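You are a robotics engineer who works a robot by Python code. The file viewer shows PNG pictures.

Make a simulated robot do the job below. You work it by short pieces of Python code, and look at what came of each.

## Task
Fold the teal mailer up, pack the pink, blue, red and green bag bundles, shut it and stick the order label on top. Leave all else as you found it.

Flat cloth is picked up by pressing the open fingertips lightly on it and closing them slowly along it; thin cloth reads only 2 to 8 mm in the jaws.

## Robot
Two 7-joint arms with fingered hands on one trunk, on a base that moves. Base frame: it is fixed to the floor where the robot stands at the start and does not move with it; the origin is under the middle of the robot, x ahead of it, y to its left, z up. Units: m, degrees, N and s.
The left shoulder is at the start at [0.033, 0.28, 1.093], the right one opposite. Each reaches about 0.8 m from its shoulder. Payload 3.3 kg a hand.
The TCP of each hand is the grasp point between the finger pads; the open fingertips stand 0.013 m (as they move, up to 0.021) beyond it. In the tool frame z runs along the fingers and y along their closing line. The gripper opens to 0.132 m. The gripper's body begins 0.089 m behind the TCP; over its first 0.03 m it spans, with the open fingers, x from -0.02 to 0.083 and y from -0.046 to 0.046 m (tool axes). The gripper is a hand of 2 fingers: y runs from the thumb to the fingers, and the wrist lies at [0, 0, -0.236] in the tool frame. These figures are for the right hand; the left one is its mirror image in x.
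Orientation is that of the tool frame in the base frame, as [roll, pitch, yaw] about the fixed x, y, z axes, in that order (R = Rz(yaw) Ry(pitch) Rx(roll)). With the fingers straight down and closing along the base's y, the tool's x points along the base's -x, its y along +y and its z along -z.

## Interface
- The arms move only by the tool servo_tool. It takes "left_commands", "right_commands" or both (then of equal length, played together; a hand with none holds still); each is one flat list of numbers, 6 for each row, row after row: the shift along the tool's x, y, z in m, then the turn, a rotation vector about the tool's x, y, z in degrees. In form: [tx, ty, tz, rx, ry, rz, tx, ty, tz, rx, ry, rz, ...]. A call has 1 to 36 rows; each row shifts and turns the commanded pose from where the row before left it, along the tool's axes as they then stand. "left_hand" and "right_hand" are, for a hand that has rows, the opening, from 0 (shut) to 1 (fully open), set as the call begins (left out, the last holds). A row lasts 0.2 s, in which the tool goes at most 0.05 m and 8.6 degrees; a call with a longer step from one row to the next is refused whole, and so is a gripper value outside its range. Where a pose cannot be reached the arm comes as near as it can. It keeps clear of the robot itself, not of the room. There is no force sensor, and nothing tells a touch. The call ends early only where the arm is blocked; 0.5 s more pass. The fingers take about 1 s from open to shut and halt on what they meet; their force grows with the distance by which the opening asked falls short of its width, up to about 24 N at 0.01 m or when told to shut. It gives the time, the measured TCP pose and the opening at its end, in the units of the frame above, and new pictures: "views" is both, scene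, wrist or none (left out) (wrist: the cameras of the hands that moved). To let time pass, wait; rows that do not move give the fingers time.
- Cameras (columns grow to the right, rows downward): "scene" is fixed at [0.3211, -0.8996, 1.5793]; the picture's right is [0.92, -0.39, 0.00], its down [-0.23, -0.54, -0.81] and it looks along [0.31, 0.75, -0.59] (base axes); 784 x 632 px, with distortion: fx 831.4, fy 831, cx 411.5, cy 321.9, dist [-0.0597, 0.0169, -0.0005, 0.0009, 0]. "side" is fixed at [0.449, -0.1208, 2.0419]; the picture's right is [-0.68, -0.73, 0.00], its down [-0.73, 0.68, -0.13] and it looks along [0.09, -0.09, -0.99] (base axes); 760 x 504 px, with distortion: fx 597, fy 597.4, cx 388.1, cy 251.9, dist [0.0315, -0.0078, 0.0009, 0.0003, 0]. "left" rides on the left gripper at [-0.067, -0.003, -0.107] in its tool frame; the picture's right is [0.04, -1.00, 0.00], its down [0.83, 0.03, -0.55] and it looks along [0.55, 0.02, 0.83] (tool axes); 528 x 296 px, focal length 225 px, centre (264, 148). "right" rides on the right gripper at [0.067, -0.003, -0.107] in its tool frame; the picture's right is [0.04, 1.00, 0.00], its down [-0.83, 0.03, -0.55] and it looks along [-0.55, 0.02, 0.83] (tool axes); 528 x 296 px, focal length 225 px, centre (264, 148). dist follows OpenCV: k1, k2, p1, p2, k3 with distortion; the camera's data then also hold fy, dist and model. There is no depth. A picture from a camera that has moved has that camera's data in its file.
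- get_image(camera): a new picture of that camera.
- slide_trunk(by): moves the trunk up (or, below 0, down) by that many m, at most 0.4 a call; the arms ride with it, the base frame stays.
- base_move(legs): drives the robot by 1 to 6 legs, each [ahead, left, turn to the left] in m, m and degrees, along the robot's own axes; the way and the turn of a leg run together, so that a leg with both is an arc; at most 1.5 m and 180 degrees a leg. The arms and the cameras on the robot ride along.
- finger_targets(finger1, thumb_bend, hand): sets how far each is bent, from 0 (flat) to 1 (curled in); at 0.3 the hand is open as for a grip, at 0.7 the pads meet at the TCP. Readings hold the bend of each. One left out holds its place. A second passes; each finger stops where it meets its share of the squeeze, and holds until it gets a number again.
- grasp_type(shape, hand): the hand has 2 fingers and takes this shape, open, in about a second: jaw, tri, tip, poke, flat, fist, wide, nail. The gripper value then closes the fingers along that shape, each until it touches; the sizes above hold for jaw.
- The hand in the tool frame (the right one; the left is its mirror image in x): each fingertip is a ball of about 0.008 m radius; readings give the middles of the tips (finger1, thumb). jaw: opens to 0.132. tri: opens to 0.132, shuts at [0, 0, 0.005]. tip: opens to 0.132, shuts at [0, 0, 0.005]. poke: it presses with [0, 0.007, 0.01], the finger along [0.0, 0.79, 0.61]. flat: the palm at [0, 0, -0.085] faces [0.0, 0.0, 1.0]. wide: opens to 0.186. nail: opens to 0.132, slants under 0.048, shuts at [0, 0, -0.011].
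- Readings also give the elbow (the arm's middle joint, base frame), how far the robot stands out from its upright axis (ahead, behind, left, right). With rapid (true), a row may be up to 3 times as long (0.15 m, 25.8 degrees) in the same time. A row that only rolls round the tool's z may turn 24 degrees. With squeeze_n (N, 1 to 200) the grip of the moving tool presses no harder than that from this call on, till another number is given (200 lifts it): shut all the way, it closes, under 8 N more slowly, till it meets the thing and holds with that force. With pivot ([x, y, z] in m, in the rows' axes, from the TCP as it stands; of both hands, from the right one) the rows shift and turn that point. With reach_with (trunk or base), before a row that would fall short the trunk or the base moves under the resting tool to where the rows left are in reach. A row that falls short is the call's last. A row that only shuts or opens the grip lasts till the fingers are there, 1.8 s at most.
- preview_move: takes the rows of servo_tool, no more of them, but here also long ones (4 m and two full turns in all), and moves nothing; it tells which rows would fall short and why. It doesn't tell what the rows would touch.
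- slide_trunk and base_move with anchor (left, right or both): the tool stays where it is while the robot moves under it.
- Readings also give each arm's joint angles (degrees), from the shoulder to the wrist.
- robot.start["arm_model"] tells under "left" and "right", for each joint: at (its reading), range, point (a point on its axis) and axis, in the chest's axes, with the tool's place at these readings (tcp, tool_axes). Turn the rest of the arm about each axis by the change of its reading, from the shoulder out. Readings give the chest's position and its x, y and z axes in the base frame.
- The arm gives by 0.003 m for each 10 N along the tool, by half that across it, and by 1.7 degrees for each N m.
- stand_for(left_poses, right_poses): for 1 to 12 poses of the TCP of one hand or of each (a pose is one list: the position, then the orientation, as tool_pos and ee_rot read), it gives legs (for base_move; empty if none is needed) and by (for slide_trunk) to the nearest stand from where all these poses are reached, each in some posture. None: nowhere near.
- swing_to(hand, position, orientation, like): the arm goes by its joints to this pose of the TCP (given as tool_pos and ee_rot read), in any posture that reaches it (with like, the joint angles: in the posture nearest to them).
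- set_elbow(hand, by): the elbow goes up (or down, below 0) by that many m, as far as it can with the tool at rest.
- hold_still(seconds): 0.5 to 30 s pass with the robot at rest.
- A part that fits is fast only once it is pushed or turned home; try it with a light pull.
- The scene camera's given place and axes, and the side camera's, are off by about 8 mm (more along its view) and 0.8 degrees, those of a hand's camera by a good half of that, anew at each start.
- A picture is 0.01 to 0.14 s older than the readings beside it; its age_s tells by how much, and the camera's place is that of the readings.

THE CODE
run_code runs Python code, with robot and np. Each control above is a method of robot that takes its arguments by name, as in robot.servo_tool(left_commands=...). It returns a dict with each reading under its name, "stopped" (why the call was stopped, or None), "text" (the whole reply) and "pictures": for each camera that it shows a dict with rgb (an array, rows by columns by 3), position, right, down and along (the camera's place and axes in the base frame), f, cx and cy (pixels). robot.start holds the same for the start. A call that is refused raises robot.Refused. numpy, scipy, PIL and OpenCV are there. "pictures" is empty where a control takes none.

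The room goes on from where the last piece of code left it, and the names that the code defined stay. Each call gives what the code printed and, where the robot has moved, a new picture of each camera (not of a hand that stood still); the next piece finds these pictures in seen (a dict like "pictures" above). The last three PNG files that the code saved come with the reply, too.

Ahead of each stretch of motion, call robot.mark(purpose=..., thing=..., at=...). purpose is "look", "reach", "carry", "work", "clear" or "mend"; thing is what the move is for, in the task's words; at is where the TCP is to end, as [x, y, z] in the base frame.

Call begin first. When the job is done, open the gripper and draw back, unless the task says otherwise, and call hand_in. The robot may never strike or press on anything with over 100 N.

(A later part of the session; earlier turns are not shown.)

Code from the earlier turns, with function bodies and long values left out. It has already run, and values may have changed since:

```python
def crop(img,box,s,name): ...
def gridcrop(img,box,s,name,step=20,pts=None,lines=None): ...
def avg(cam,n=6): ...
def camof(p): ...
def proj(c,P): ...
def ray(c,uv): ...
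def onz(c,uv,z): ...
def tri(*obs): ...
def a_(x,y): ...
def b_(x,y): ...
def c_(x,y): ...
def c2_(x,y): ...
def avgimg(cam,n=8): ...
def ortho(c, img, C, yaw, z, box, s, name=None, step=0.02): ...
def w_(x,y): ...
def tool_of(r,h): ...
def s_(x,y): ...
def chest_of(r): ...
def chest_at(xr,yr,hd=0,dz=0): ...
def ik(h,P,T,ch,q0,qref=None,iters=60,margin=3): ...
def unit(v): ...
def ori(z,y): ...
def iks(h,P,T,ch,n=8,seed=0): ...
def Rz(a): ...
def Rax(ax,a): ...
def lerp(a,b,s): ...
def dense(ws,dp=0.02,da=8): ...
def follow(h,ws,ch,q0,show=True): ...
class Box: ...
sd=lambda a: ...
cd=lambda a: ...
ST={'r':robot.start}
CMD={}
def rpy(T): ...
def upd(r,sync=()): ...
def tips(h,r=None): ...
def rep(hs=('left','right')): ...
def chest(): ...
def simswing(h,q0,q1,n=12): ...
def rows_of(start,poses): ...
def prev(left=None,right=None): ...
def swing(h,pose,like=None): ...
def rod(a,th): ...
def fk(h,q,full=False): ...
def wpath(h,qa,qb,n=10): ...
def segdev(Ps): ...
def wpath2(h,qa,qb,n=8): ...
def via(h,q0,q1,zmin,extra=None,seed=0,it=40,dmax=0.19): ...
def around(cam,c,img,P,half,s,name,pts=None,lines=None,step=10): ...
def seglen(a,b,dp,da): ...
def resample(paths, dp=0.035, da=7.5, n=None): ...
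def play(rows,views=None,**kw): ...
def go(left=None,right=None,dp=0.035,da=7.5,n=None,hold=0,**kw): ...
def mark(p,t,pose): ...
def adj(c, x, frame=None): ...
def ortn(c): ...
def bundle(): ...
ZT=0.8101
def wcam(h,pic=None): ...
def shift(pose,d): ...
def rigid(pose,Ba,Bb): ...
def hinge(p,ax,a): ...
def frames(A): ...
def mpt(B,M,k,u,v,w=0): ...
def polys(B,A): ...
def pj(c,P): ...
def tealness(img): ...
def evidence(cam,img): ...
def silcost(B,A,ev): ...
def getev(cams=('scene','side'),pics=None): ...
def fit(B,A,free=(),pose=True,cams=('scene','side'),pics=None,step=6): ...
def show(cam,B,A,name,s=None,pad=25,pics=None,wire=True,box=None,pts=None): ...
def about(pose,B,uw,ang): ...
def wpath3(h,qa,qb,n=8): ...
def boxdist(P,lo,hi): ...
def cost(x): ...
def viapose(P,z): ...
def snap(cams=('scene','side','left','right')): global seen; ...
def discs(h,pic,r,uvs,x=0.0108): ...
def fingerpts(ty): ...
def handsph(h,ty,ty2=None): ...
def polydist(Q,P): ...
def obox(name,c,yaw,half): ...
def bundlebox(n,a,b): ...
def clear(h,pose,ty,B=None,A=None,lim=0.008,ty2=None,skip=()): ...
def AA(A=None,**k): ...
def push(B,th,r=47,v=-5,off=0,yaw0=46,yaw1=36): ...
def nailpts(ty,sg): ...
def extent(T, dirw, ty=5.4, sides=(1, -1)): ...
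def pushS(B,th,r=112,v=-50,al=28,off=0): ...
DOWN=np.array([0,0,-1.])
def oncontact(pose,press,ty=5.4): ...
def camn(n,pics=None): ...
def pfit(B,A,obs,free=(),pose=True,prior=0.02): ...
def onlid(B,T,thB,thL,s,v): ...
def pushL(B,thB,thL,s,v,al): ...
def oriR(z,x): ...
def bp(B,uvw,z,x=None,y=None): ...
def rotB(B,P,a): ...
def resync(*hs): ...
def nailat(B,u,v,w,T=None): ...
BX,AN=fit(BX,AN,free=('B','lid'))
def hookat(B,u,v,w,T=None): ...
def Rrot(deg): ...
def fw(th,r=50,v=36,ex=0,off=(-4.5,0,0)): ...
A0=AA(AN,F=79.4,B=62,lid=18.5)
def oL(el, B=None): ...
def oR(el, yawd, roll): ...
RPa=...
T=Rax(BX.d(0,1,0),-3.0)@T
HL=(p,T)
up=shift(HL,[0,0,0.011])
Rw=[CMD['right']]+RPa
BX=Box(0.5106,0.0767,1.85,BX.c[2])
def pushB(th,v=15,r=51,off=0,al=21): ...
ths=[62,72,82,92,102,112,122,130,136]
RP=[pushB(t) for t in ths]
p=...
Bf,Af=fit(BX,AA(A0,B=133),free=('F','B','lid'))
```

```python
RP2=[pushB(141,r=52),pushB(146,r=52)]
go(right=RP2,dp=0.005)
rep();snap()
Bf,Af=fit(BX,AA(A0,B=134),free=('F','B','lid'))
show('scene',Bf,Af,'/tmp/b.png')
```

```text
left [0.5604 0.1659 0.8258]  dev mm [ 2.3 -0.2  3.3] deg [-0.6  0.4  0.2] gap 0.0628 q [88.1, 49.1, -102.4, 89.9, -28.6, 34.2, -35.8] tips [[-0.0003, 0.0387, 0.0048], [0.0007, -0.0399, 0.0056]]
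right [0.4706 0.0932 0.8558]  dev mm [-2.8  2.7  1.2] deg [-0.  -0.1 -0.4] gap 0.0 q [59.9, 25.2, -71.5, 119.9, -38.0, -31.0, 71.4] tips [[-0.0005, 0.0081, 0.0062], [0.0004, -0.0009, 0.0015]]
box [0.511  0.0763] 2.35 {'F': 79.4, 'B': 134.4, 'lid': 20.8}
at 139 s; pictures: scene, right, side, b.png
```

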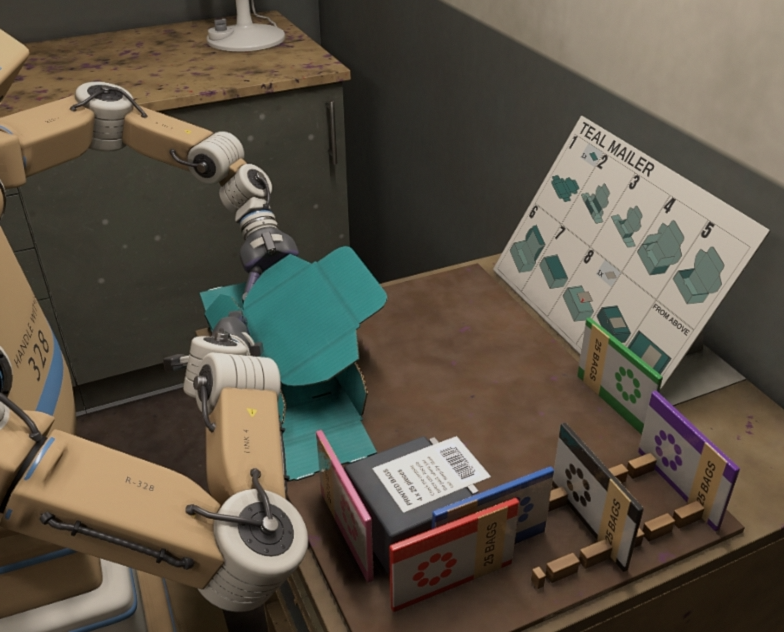

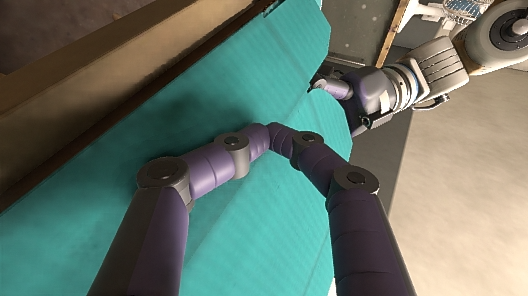

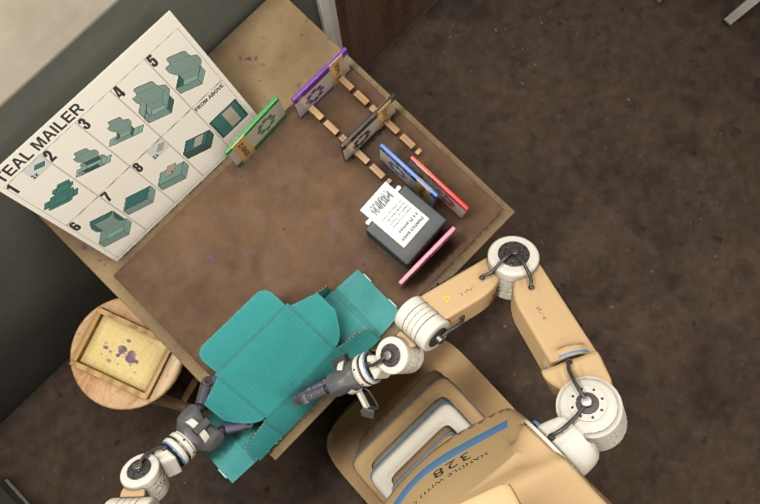

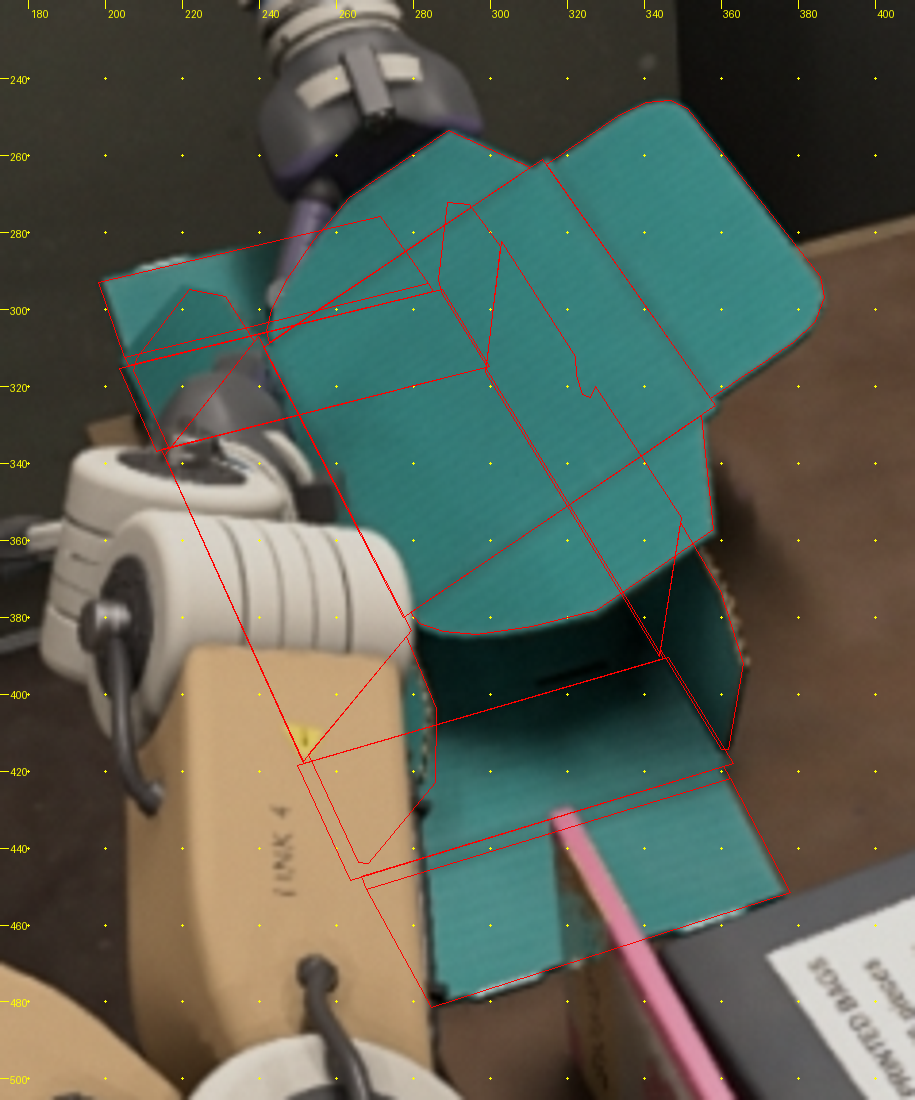

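```python
upd(robot.hold_still(seconds=6))
RP3=[pushB(t,v=vv) for t,vv in ((132,15),(118,12),(104,8),(92,2),(82,-6),(72,-20))]
mark('clear','teal mailer back wall',RP3[-1])
go(right=RP3,dp=0.011)
rep();snap()
Bf,Af=fit(BX,AA(A0,B=78),free=('F','B','lid'))
show('scene',Bf,Af,'/tmp/b.png')
```

```text
left [0.5609 0.1657 0.8257]  dev mm [ 2.8 -0.4  3.2] deg [-0.5  0.5 -0. ] gap 0.0635 q [88.1, 49.0, -102.4, 89.9, -28.7, 34.2, -35.8] tips [[-0.0005, 0.0407, 0.0056], [0.0007, -0.0399, 0.0056]]
right [0.4129 0.0571 0.853 ]  dev mm [-1.5  3.5 -0.9] deg [ 0.2 -0.2 -0.5] gap 0.0 q [31.7, 39.5, -72.7, 128.6, -3.1, -16.7, 10.8] tips [[-0.0005, 0.0081, 0.0062], [0.0001, -0.0022, 0.0042]]
box [0.5117 0.0752] 1.6 {'F': 79.0, 'B': 75.0, 'lid': 25.2}
at 148 s; pictures: scene, right, side, b.png
```

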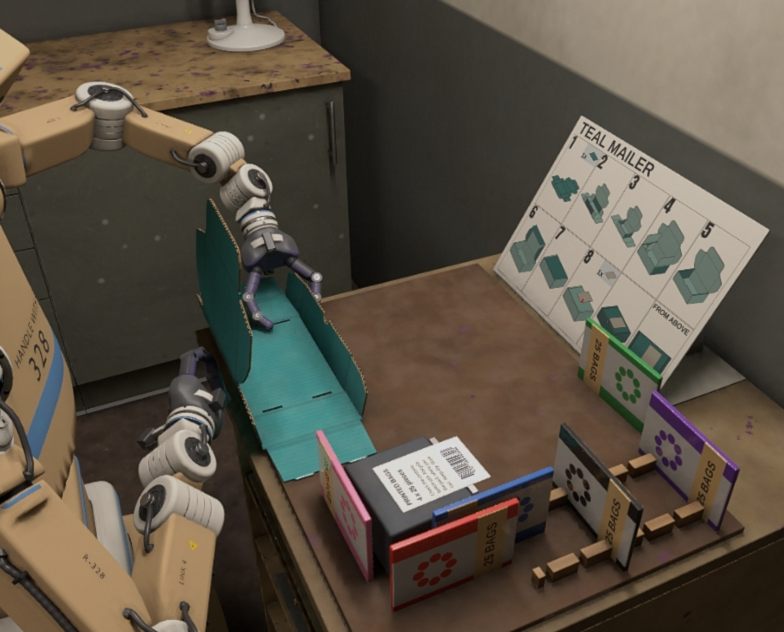

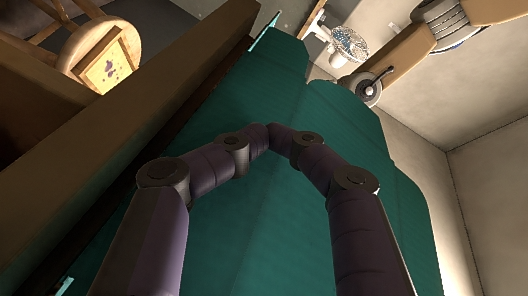

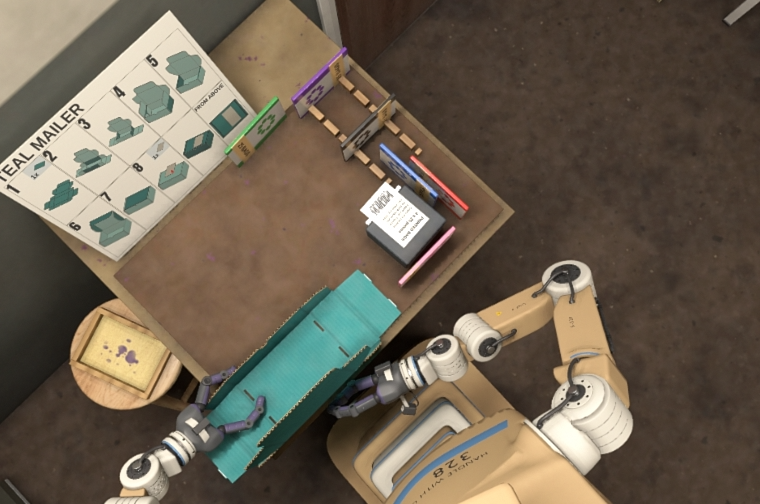

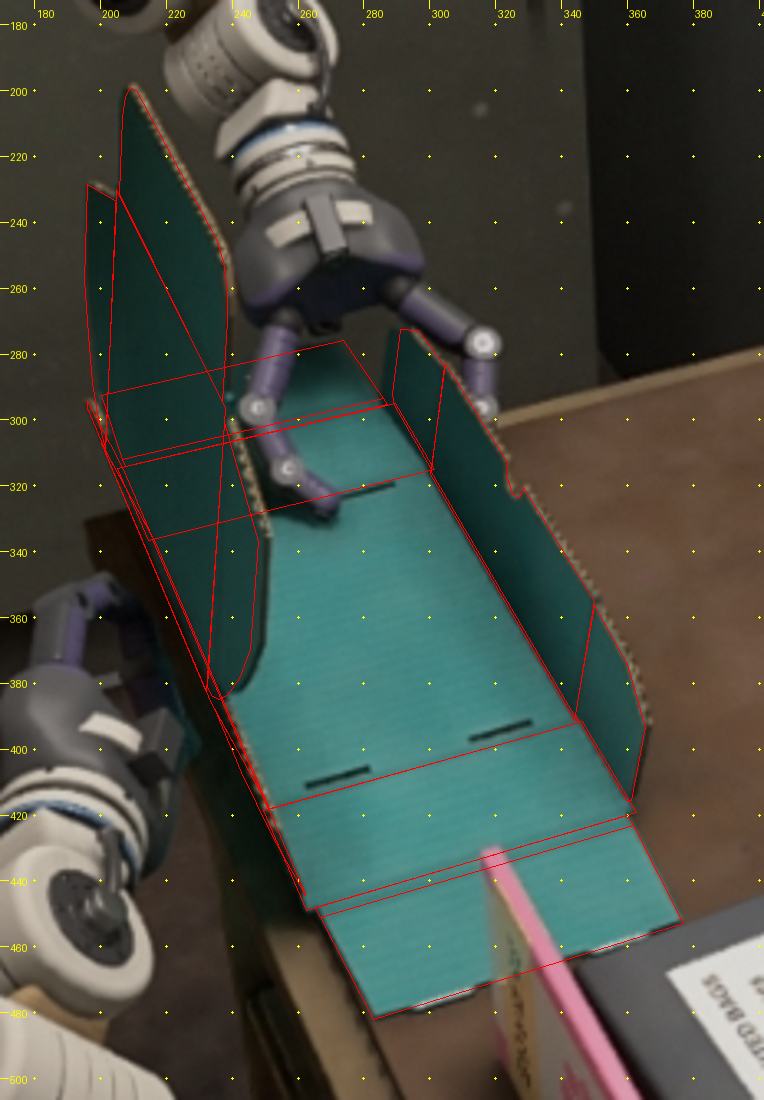

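```python
BX=Box(0.5108,0.0765,2.0,BX.c[2]);A0=AA(AN,F=79,B=79.5,lid=20.5)
def pnormal(B,A,k): return B.R@frames(A)[k][:3,2]   # inner (printed) side normal
def hpts(h,pose,ty,ty2=None):
    nm,C,r=handsph(h,ty,ty2);N=np.vstack([nailpts(ty,1),nailpts(ty if ty2 is None else ty2,-1)])
    C=np.vstack([C,N]);r=np.r_[r,np.full(len(N),0.0002)];return nm+['nail']*len(N),pose[0]+C@pose[1].T,r
print(nailpts(5.4,1))
def touch(h,T,ty,B,A,k,uv,side=-1,ex=0):
    # pose whose hand just touches panel k from the given side, with the TCP over flat-blank point uv
    M=frames(A)[k];p=B.c+B.R@(M@np.array([uv[0],uv[1],-0.9,1]))[:3]/1000;n=side*pnormal(B,A,k);P=polys(B,A)[k]-pnormal(B,A,k)*0.0009
    for d in np.arange(0.05,-0.01,-0.00025):
        nm,Q,r=hpts(h,(p+n*d,T),ty);g=polydist(Q,P)-r-0.0009
        if g.min()<=0: return (p+n*(d-ex/1000),T),nm[g.argmin()]
def oRf(el,fw=0,B=None):  # right hand, camera forward, closing across; fw: wrist leans forward
    B=B or BX;z=-unit(np.array([sd(fw),-cd(el)*cd(fw),sd(el)*cd(fw)]));x=unit(np.array([1.,0,0])-z*z[0]);return ori(B.d(*z),B.d(*np.cross(z,x)))
def earpath(h,T,k,A,es,r=52,hh=27):
    su=1 if k[1]=='F' else -1;sv=1 if k[2]=='L' else -1;out=[]
    for e in es:
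        Aa=AA(A,**{k:e});p,who=touch(h,T,5.4,BX,Aa,k,(su*(69+hh),sv*(100.5+r)));out.append(p)
        print(k,e,BX.loc(p[0]).round(0),who,clear(h,p,5.4,BX,Aa,0.008,skip=(k,)))
    return out
es=[0,25,50,75,100,120,138]
EB=earpath('right',oRf(55,12),'eBR',A0,es,hh=24)
EF=earpath('right',oRf(55,0),'eFR',AA(A0,eBR=79),es,hh=24)
HL2=(BX.p(5,22,0),oL(48));HL2[0][2]=ZT+extent(HL2[1],DOWN,40)-0.005
LP=[(BX.p(50,96,84),oL(42)),(BX.p(8,50,86),oL(48)),shift(HL2,BX.d(0,0.003,0.02)),HL2]
for a,b in zip([CMD['left']]+LP[:-1],LP): print([clear('left',lerp(a,b,f),40,BX,A0,0.008) for f in (0.33,0.66,1)])
```

```text
[[-0.0063  0.0085  0.0173]
 [ 0.0063  0.0085  0.0173]]
eBR 0 [ -95. -153.   19.] tmid []
eBR 25 [ -71. -157.   23.] tmid ['sR/ftip 8', 'pink/palm 7']
eBR 50 [ -47. -149.   28.] tmid []
eBR 75 [ -29. -131.   31.] nail []
eBR 100 [ -20. -110.   33.] nail []
eBR 120 [-19. -92.  33.] nail []
eBR 138 [-25. -75.  32.] nail []
eFR 0 [  90. -153.   20.] tmid ['mat/ftip 6']
eFR 25 [  67. -155.   24.] tmid []
eFR 50 [  45. -147.   28.] nail []
eFR 75 [  29. -132.   31.] nail []
eFR 100 [  20. -110.   33.] nail []
eFR 120 [ 20. -92.  33.] nail []
eFR 138 [ 26. -74.  32.] nail []
[['F/ttip 6', 'eFL/tdist 7'], ['F/ttip 2', 'eFL/tdist 5'], []]
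[[], [], []]
[[], [], []]
[[], ['base/ftip 6', 'mat/ftip 7'], ['base/ftip -1', 'mat/ftip 1']]
at 148 s; pictures: none, as the robot has not moved
```

```python
def earpath(h,Tf,k,A,es,r=52,hh=27,B=None):
    B=B or BX;su=1 if k[1]=='F' else -1;sv=1 if k[2]=='L' else -1;out=[]
    for e in es:
        Aa=AA(A,**{k:e});p,who=touch(h,Tf(e),5.4,B,Aa,k,(su*(69+hh),sv*(100.5+r)));out.append(p)
        c=clear(h,p,5.4,B,Aa,0.012,skip=(k,))
        if c: print(k,e,B.loc(p[0]).round(0),who,c)
    return out
es=[0,25,50,75,100,120,140]
EB=earpath('right',lambda e:oRf(np.interp(e,[40,100],[62,55]),12),'eBR',A0,es,r=50,hh=30)
EF=earpath('right',lambda e:oRf(np.interp(e,[40,100],[60,55]),2),'eFR',AA(A0,eBR=79),es,r=50,hh=30)
RT=[(BX.p(-118,-100,50),oR(20,16,-152)),(BX.p(-135,-165,62),oR(42,6,-100)),(BX.p(-130,-170,48),oR(57,-6,-45)),shift(EB[0],BX.d(-0.010,-0.003,0))]
qR=ST['r']['right_joint angles']
res=follow('right',[CMD['right']]+RT+EB[::2],chest(),qR)
for a,b in zip([CMD['right']]+RT[:-1],RT): print([clear('right',lerp(a,b,f),5.4,BX,A0,0.012) for f in (0.33,0.66,1)])
```

```text
eBR 0 [ -95. -150.   25.] tmid ['dR/palm 8']
eBR 25 [ -74. -155.   29.] tmid ['dR/tmid 10']
    0 [0.414 0.054 0.854] [ 32.  40. -71. 128.  -5. -16.  12.] err 0.0000 elbow [ 0.26 -0.43  0.89]
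    1 [ 0.396 -0.028  0.86 ] [ 41.  59. -65. 139. -22. -11.  25.] err 0.0000 elbow [ 0.26 -0.49  0.96]
    2 [ 0.382 -0.093  0.872] [ 129.   53. -144.  141.  -12.    4.   -4.] err 0.0059 elbow [ 0.31 -0.48  1.18]
    3 [ 0.387 -0.098  0.858] [100.  49. -91. 135. -56.  11. -47.] err 0.0001 elbow [ 0.35 -0.46  1.11]
    4 [ 0.411 -0.081  0.835] [101.  36. -98. 117. -58.  21. -99.] err 0.0000 elbow [ 0.39 -0.41  1.12]
    5 [ 0.421 -0.077  0.835] [ 102.   35.  -99.  114.  -58.   22. -100.] err 0.0000 elbow [ 0.4  -0.4   1.12]
    6 [ 0.466 -0.074  0.843] [ 104.   31. -102.  101.  -58.   29. -107.] err 0.0000 elbow [ 0.4  -0.38  1.13]
    7 [ 0.492 -0.034  0.848] [ 101.   26. -101.   91.  -53.   32. -110.] err 0.0000 elbow [ 0.42 -0.36  1.12]
    8 [0.486 0.001 0.847] [ 100.   21. -100.   90.  -52.   29. -106.] err 0.0000 elbow [ 0.42 -0.34  1.12]
[[], [], []]
[[], [], []]
[[], [], []]
[[], [], ['eBR/tmid 11']]
at 148 s; pictures: none, as the robot has not moved
```

```python
RT=[(BX.p(-116,-100,48),oR(20,13,-152)),(BX.p(-118,-160,56),oR(42,-3,-100)),(BX.p(-118,-163,44),oR(57,-9,-45)),shift(EB[0],BX.d(-0.010,-0.003,0))]
res=follow('right',[CMD['right']]+RT,chest(),qR)
cl=[[clear('right',lerp(a,b,f),5.4,BX,A0,0.008) for f in (0.33,0.66,1)] for a,b in zip([CMD['right']]+RT[:-1],RT)];print(cl)
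if max(e for q,e in res)<0.001 and not any(c for r_ in cl for c in r_):
    mark('reach','teal mailer right ears',RT[-1])
    go(left=LP,right=RT,dp=[0.035,0.035,0.03,0.012],da=8.2)
    rep();snap()
    Bf,Af=fit(BX,A0,free=('F','B','lid'))
    print([BX.loc(t).round(1) for t in tips('left')],[BX.loc(t).round(1) for t in tips('right')])
```

```text
0 [0.414 0.054 0.854] [ 32.  40. -71. 128.  -5. -16.  12.] err 0.0000 elbow [ 0.26 -0.43  0.89]
    1 [ 0.398 -0.027  0.858] [ 42.  58. -65. 136. -24.  -6.  26.] err 0.0000 elbow [ 0.26 -0.49  0.96]
    2 [ 0.398 -0.088  0.866] [ 74.  57. -68. 132. -56.  13.  -7.] err 0.0000 elbow [ 0.32 -0.49  1.04]
    3 [ 0.399 -0.091  0.854] [ 97.  46. -89. 130. -59.  13. -50.] err 0.0000 elbow [ 0.37 -0.45  1.11]
    4 [ 0.411 -0.081  0.835] [101.  36. -98. 117. -58.  21. -99.] err 0.0000 elbow [ 0.39 -0.41  1.12]
[[[], [], []], [[], [], []], [[], [], []], [[], [], []]]
left [0.5184 0.0989 0.8267]  dev mm [3.4 0.2 5. ] deg [-0.4  0.1 -0.4] gap 0.0635 q [96.3, 39.2, -103.1, 104.2, -38.5, 15.1, -18.6] tips [[-0.0005, 0.0407, 0.0056], [0.0007, -0.0399, 0.0056]]
right [ 0.4088 -0.0769  0.8354]  dev mm [-2.6  3.7  0.3] deg [ 0.3  0.1 -0. ] gap 0.0 q [89.5, 35.3, -80.8, 116.6, -71.8, 16.7, -99.9] tips [[-0.0005, 0.0081, 0.0062], [0.0001, -0.0022, 0.0042]]
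box [0.5104 0.0746] 2.0 {'F': 78.6, 'B': 79.5, 'lid': 19.0}
[array([-32.3,  19. ,  12.2]), array([48.2, 17.6, 12.9])] [array([-109.1, -154.1,   16.2]), array([-108.1, -145.9,   22.7])]
at 153 s; pictures: scene, right, left, side
```

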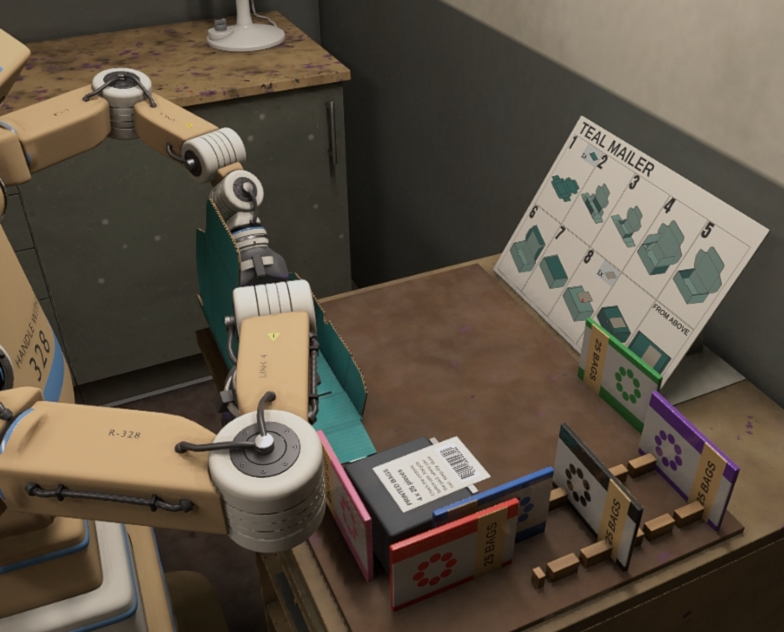

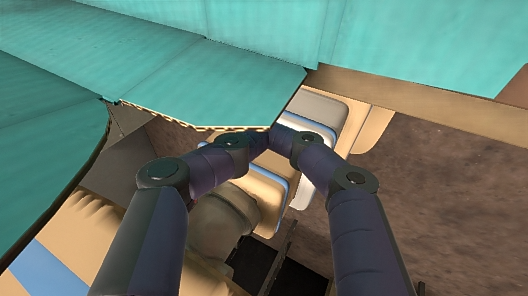

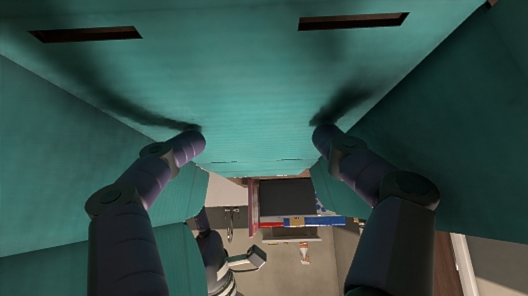

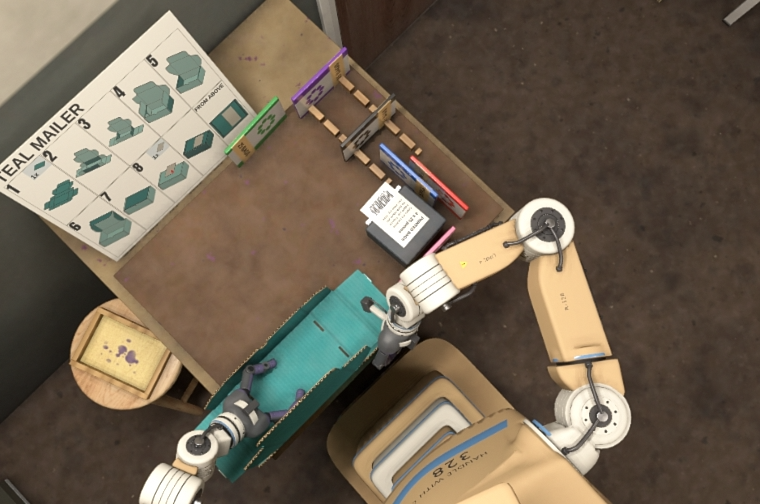

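```python
resync('right')
mark('work','teal mailer back-right ear',EB[-1])
go(right=[shift(EB[0],[0,0,0.002])]+EB[1:],dp=0.014)
rep();snap()
Bf,Af=fit(BX,AA(A0,eBR=130),free=('F','B','lid'))
show('left',Bf,Af,'/tmp/a.png');show('right',Bf,Af,'/tmp/b.png')
```

```text
left [0.5183 0.099  0.8269]  dev mm [3.3 0.3 5.2] deg [-0.6  0.3 -0.4] gap 0.0629 q [96.3, 39.1, -103.1, 104.1, -38.5, 15.4, -18.6] tips [[0.0008, 0.0385, 0.005], [0.0007, -0.0399, 0.0056]]
right [ 0.4873 -0.0021  0.8479]  dev mm [ 1.7 -2.7  0.4] deg [-0.2 -0.1 -0.2] gap 0.0 q [93.2, 20.6, -86.6, 88.4, -65.2, 23.9, -111.8] tips [[-0.0005, 0.0081, 0.0062], [0.0001, -0.0022, 0.0042]]
box [0.5093 0.0739] 2.0 {'F': 77.1, 'B': 79.5, 'lid': 17.5}
at 156 s; pictures: scene, right, side, a.png, b.png
```

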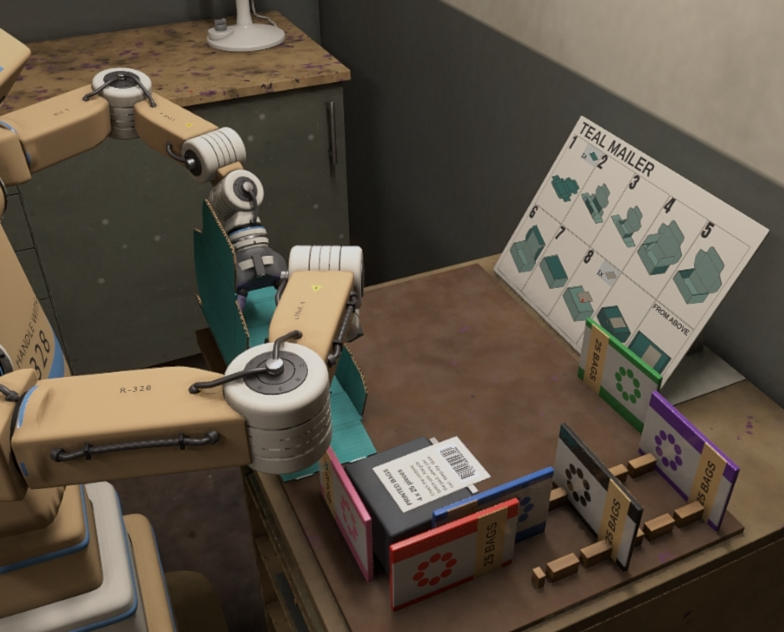

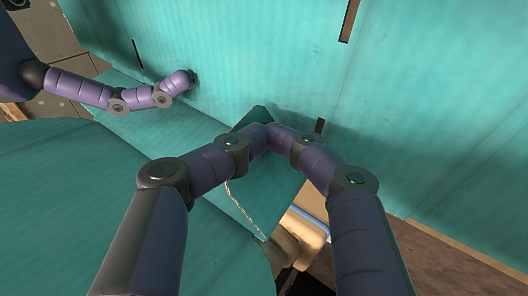

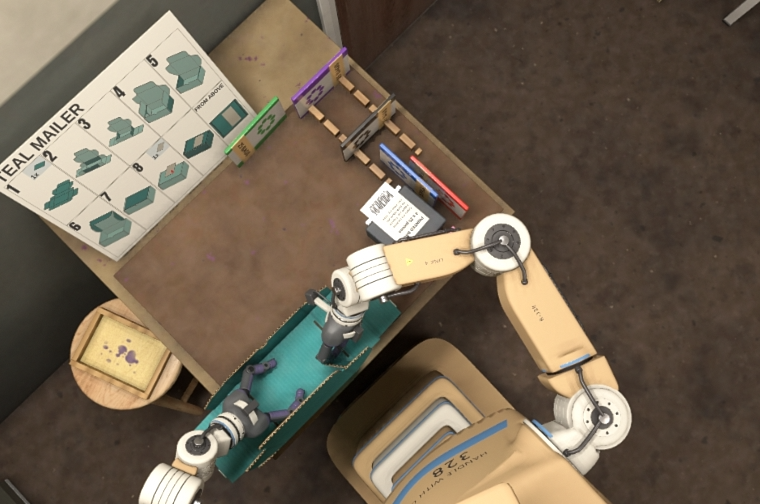

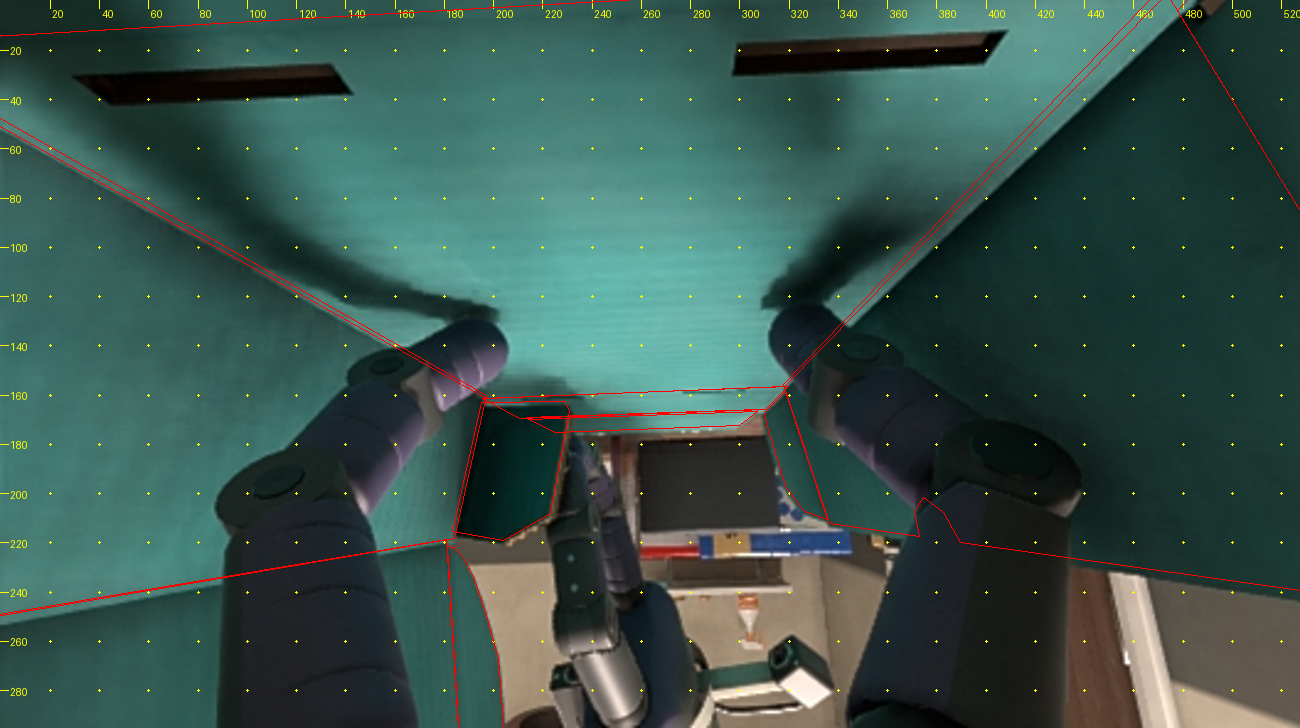

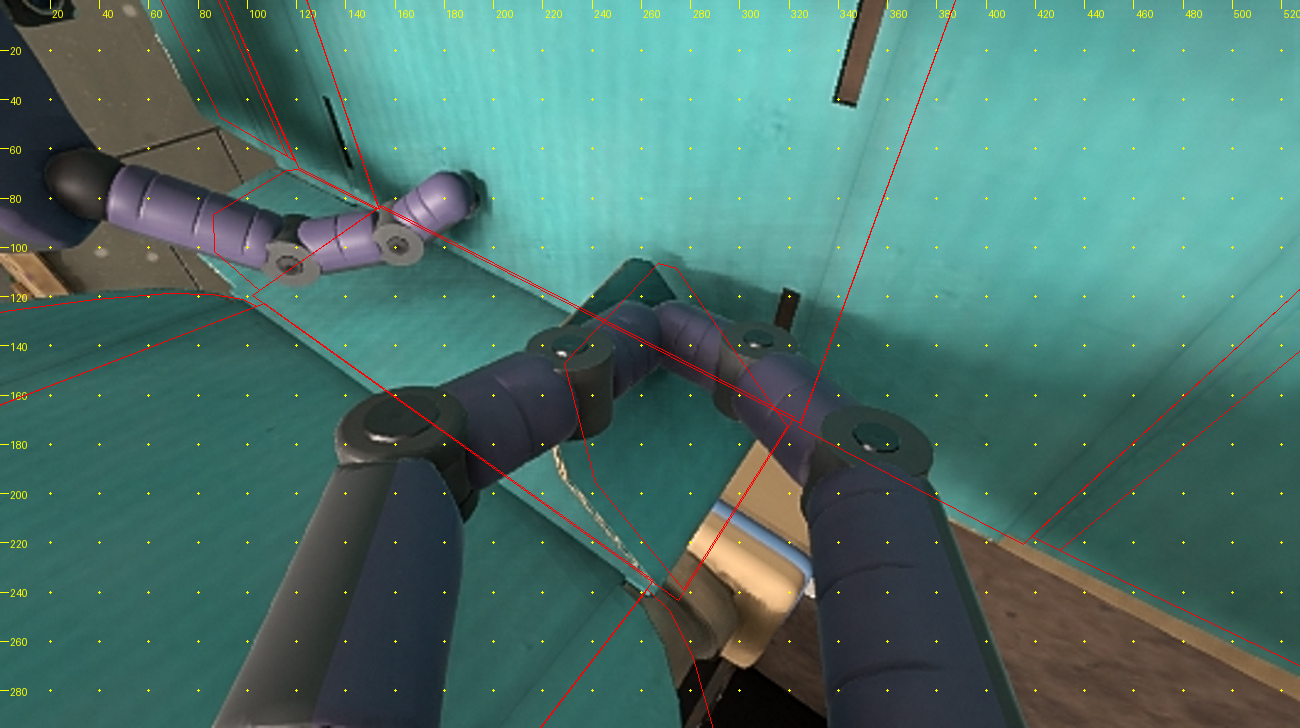

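```python
A1=AA(A0,eBR=79)
ex=shift(EB[-1],BX.d(-0.003,0.005,0))
pre=shift(EF[0],BX.d(0.011,0,0.003))
W=[ex,EB[4],(BX.p(20,-140,34),oRf(58,8)),(BX.p(60,-182,32),oRf(60,3)),(BX.p(100,-182,30),oRf(60,2)),pre]
for a,b in zip(W[1:-1],W[2:]): print([clear('right',lerp(a,b,f),5.4,BX,A1,0.008) for f in (0.33,0.66,1)])
mark('work','teal mailer front-right ear',EF[-1])
go(right=W+[shift(EF[0],[0,0,0.003])]+EF[1:]+[shift(EF[-1],BX.d(0.002,0.005,0))],dp=[0.008,0.02,0.03,0.03,0.025,0.02,0.014]+[0.014]*6+[0.008])
rep();snap()
Bf,Af=fit(BX,AA(A1,eFR=134),free=('F','B','lid'))
show('left',BX,AA(Af,eFR=135),'/tmp/a.png')
```

```text
[['eBR/ttip -7'], [], []]
[[], [], []]
[['eFR/ttip 1'], ['eFR/tdist 5'], []]
[[], [], []]
left [0.5185 0.0988 0.8268]  dev mm [3.5 0.1 5.1] deg [-0.5  0.1 -0.3] gap 0.0631 q [96.2, 39.1, -103.1, 104.2, -38.5, 15.1, -18.5] tips [[0.0009, 0.0397, 0.0046], [0.0007, -0.0399, 0.0056]]
right [0.547  0.0054 0.8491]  dev mm [ 1.9 -3.7  1.6] deg [-0.5 -0.2 -0. ] gap 0.0 q [94.3, 18.2, -87.6, 81.9, -62.0, 17.3, -114.1] tips [[-0.0005, 0.0081, 0.0062], [0.0001, -0.0022, 0.0042]]
box [0.5115 0.0742] 1.75 {'F': 78.2, 'B': 73.5, 'lid': 21.2}
at 161 s; pictures: scene, right, side, a.png
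```

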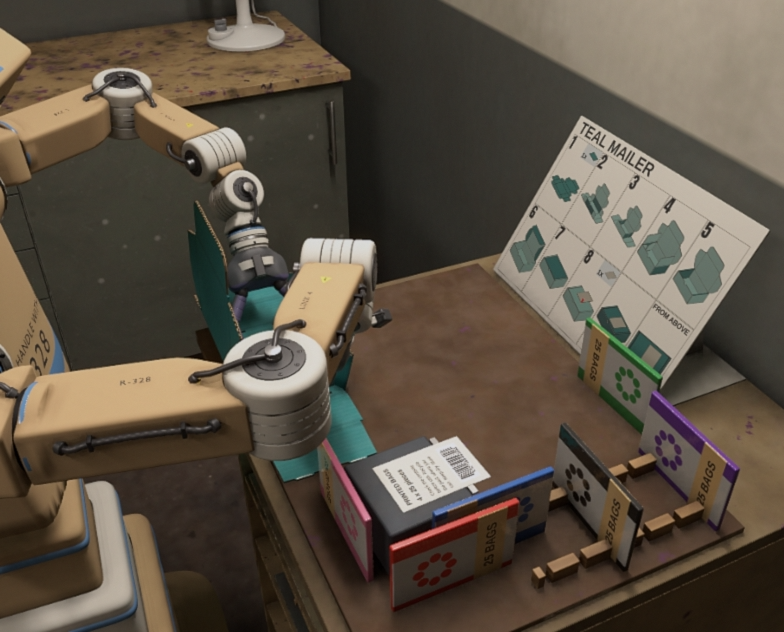

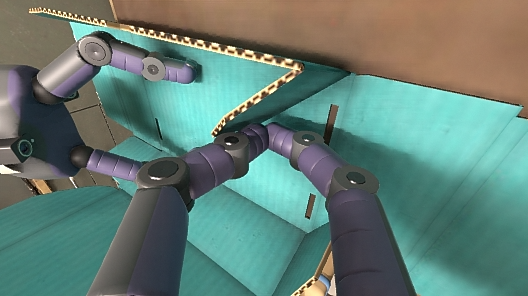

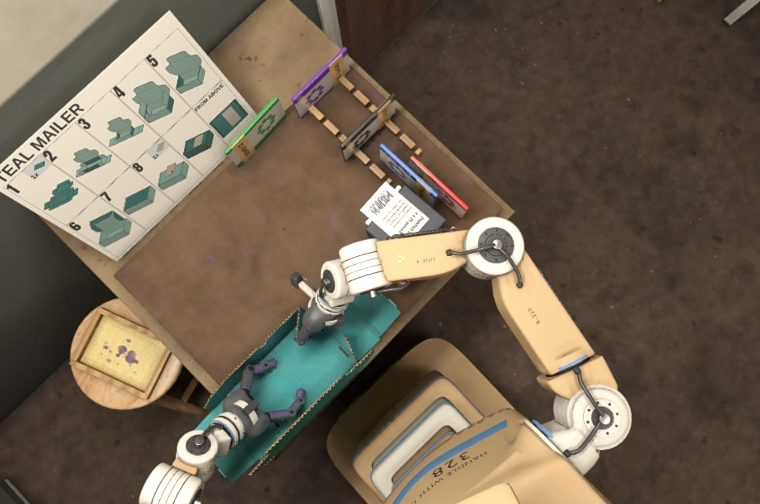

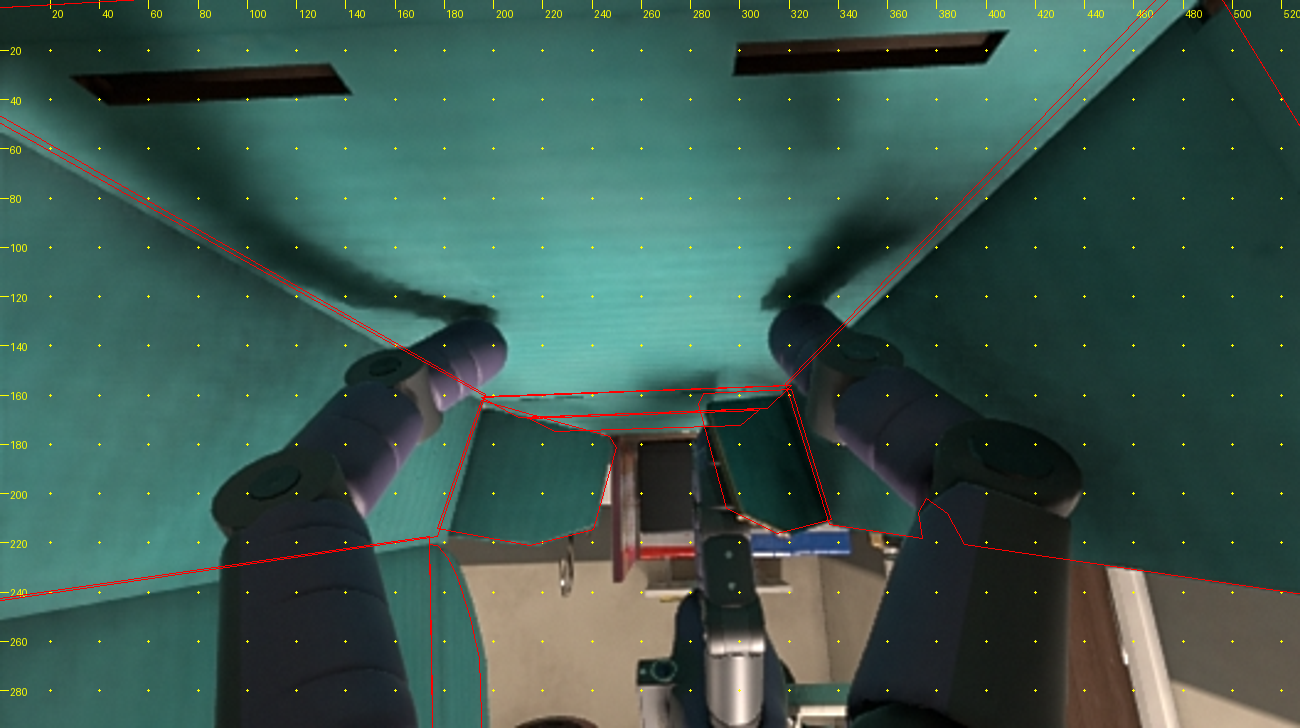

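```python
A1=AA(A0,B=76,eBR=79,eFR=130)
def LE(v,w=28,el=40,u=0): return (BX.p(u-2.5,v,w),oL(el))
for ty,v,e in ((100,152,0),(85,152,0),(40,150,46),(40,84,135),(40,80,135)):
    print(ty,v,clear('left',shift(LE(v),BX.d(0.0025,0,0)),ty,BX,AA(A1,eFL=e,eBL=e),0.008))
RH=oncontact((CMD['right'][0]+BX.d(-0.004,-0.001,0),CMD['right'][1]),0.006)
LP=[shift(CMD['left'],[0,0.002,0.016]),LE(110,32,44),LE(196,32,40)]
for a,b in zip([CMD['left']]+LP[:-1],LP): print([clear('left',lerp(a,b,f),40,BX,A1,0.006) for f in (0.33,0.66,1)])
mark('reach','teal mailer left ears',LE(152))
go(left=[CMD['left']]+LP,right=[RH]*4,dp=[0.012,0.016,0.04,0.04])
go(left=[LE(196,30),LE(190,28)],left_hand=1.0,n=3)
rep()
```

```text
100 152 ['eFL/tdist 8', 'eBL/fdist 6']
85 152 ['eFL/tdist -6', 'eBL/fdist -7']
40 150 ['eFL/ttip 2', 'eBL/ftip 1']
40 84 ['eFL/ttip 1', 'eBL/ftip 2']
40 80 ['eFL/ttip -2', 'eBL/ftip -1']
[['base/ftip 4', 'mat/ftip 6'], [], []]
[[], [], []]
[[], [], []]
left [0.5037 0.2681 0.836 ]  dev mm [ 2.   1.8 -2.1] deg [-0.2 -0.  -0.2] gap 0.1855 q [97.5, 65.3, -107.3, 99.2, -41.7, 38.2, -42.7] tips [[0.0, 0.101, -0.013], [-0.0005, -0.1021, -0.0143]]
right [0.5446 0.0054 0.8291]  dev mm [ 3.5 -2.6  5.8] deg [ 0.1 -0.3 -0.2] gap 0.0 q [91.1, 19.6, -88.4, 83.1, -59.6, 15.1, -115.4] tips [[0.0006, 0.0066, 0.0048], [-0.0002, -0.003, 0.0028]]
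at 164 s; pictures: scene, right, left, side
```

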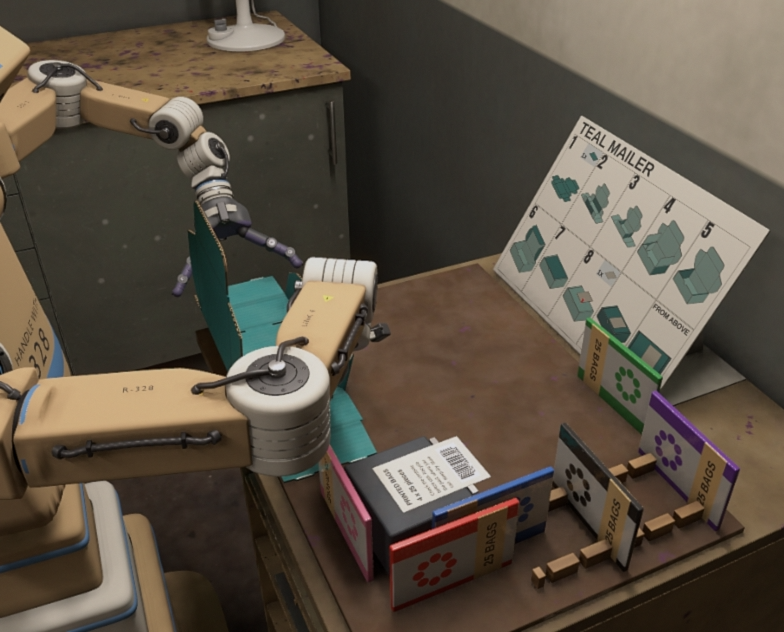

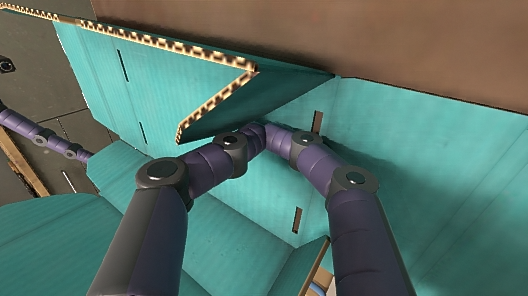

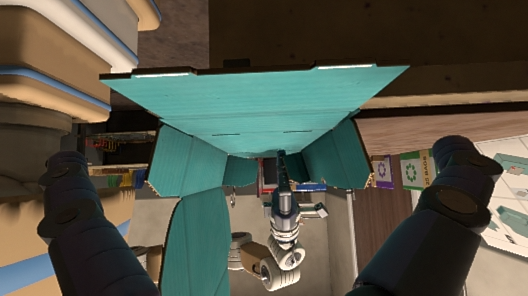

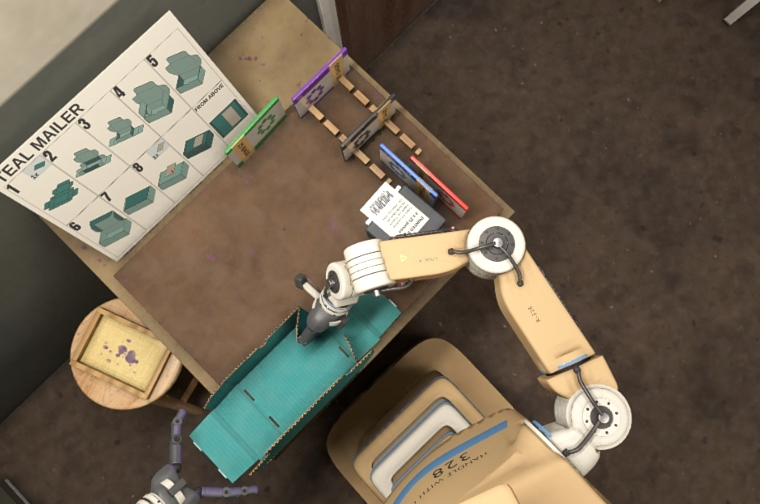

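```python
Bf,Af=fit(BX,AA(A1,eFR=135),free=('F','B','lid'))
show('left',BX,AA(Af,eFR=135),'/tmp/a.png')
picL_wide=seen['left'];picR_ear=seen['right']
mark('work','teal mailer left ears',LE(80))
go(left=[LE(148,28)],dp=0.02)
go(left=[LE(146,28)],left_hand=0.32,n=5)
rep();print([BX.loc(t).round(1) for t in tips('left')])
```

```text
box [0.5097 0.0761] 2.0 {'F': 76.0, 'B': 76.0, 'lid': 18.2}
left [0.5043 0.2237 0.8375]  dev mm [ 1.1  1.4 -0.6] deg [-0.2 -0.1 -0.1] gap 0.149 q [94.9, 61.6, -104.3, 103.5, -38.5, 31.9, -36.2] tips [[-0.0004, 0.0807, -0.0002], [0.0004, -0.0782, 0.0036]]
right [0.5445 0.0055 0.829 ]  dev mm [ 3.4 -2.5  5.7] deg [-0.1 -0.5 -0.2] gap 0.0 q [91.2, 19.5, -88.4, 83.4, -59.7, 14.8, -115.1] tips [[0.0006, 0.0066, 0.0048], [-0.0002, -0.003, 0.0028]]
[array([-82.1, 148. ,  27. ]), array([ 76.8, 144.1,  25.6])]
at 167 s; pictures: scene, left, side, a.png
```

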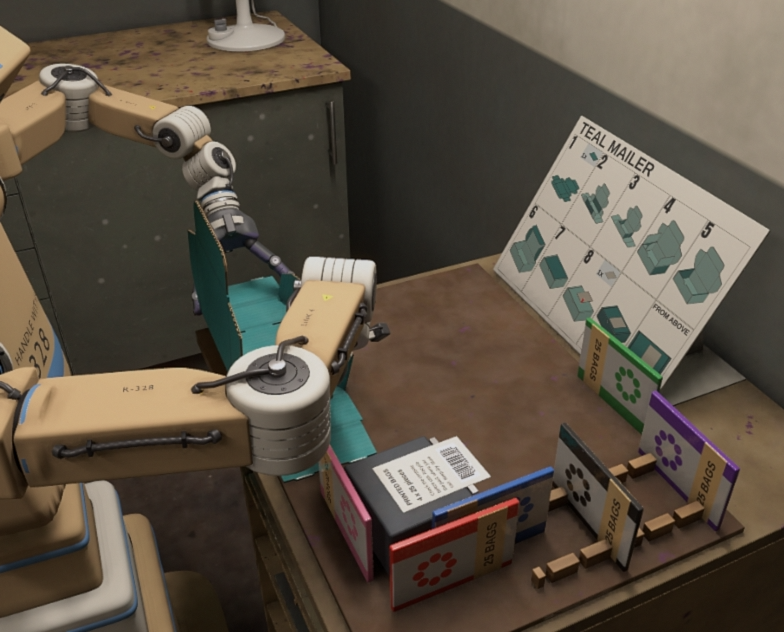

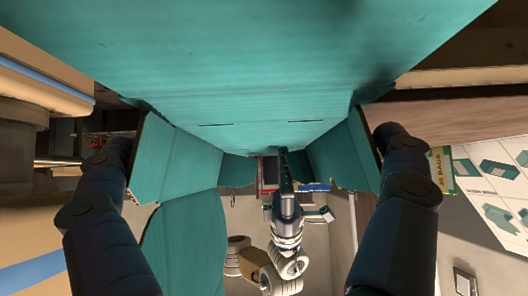

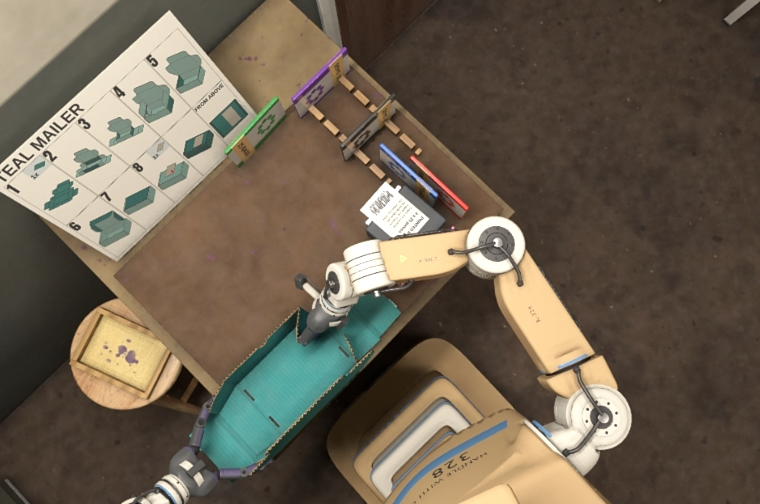

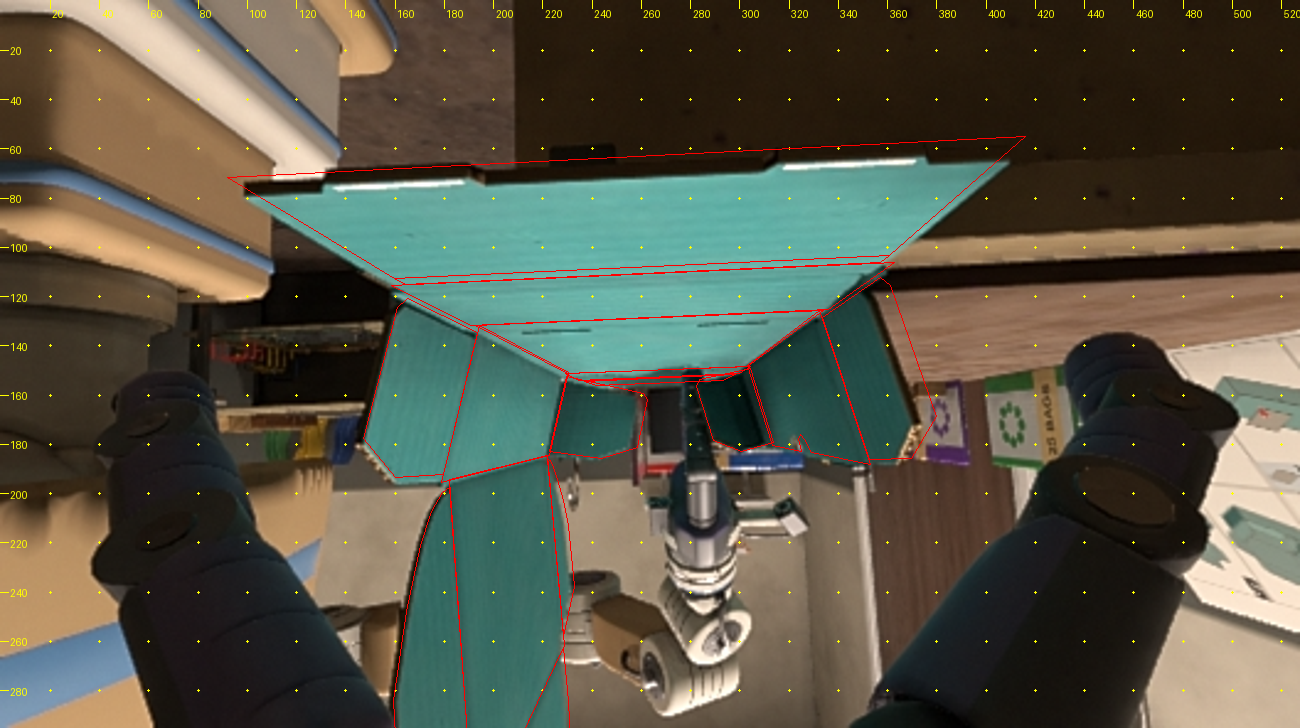

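```python
upd(robot.hold_still(seconds=1.0));rep()
upd(robot.hold_still(seconds=1.0));rep()
```

```text
left [0.5044 0.223  0.838 ]  dev mm [ 1.2  0.7 -0.1] deg [-0.2 -0.  -0.2] gap 0.1116 q [94.9, 61.5, -104.3, 103.5, -38.5, 31.9, -36.1] tips [[-0.0004, 0.053, 0.0087], [0.0004, -0.0519, 0.0079]]
right [0.5444 0.0055 0.829 ]  dev mm [ 3.3 -2.5  5.7] deg [ 0.  -0.5 -0.2] gap 0.0 q [91.2, 19.5, -88.4, 83.4, -59.7, 14.8, -115.1] tips [[0.0006, 0.0066, 0.0048], [-0.0002, -0.003, 0.0028]]
left [0.5047 0.2235 0.838 ]  dev mm [ 1.5  1.2 -0.1] deg [-0.2 -0.1 -0.2] gap 0.0423 q [94.9, 61.5, -104.3, 103.5, -38.5, 31.9, -36.2] tips [[-0.0004, 0.0288, 0.0037], [0.0003, -0.0272, 0.0035]]
right [0.5444 0.0055 0.829 ]  dev mm [ 3.3 -2.5  5.7] deg [-0.1 -0.4 -0.1] gap 0.0 q [91.2, 19.5, -88.4, 83.4, -59.7, 14.8, -115.0] tips [[0.0006, 0.0066, 0.0048], [-0.0002, -0.003, 0.0028]]
at 170 s; pictures: scene, left, side
```

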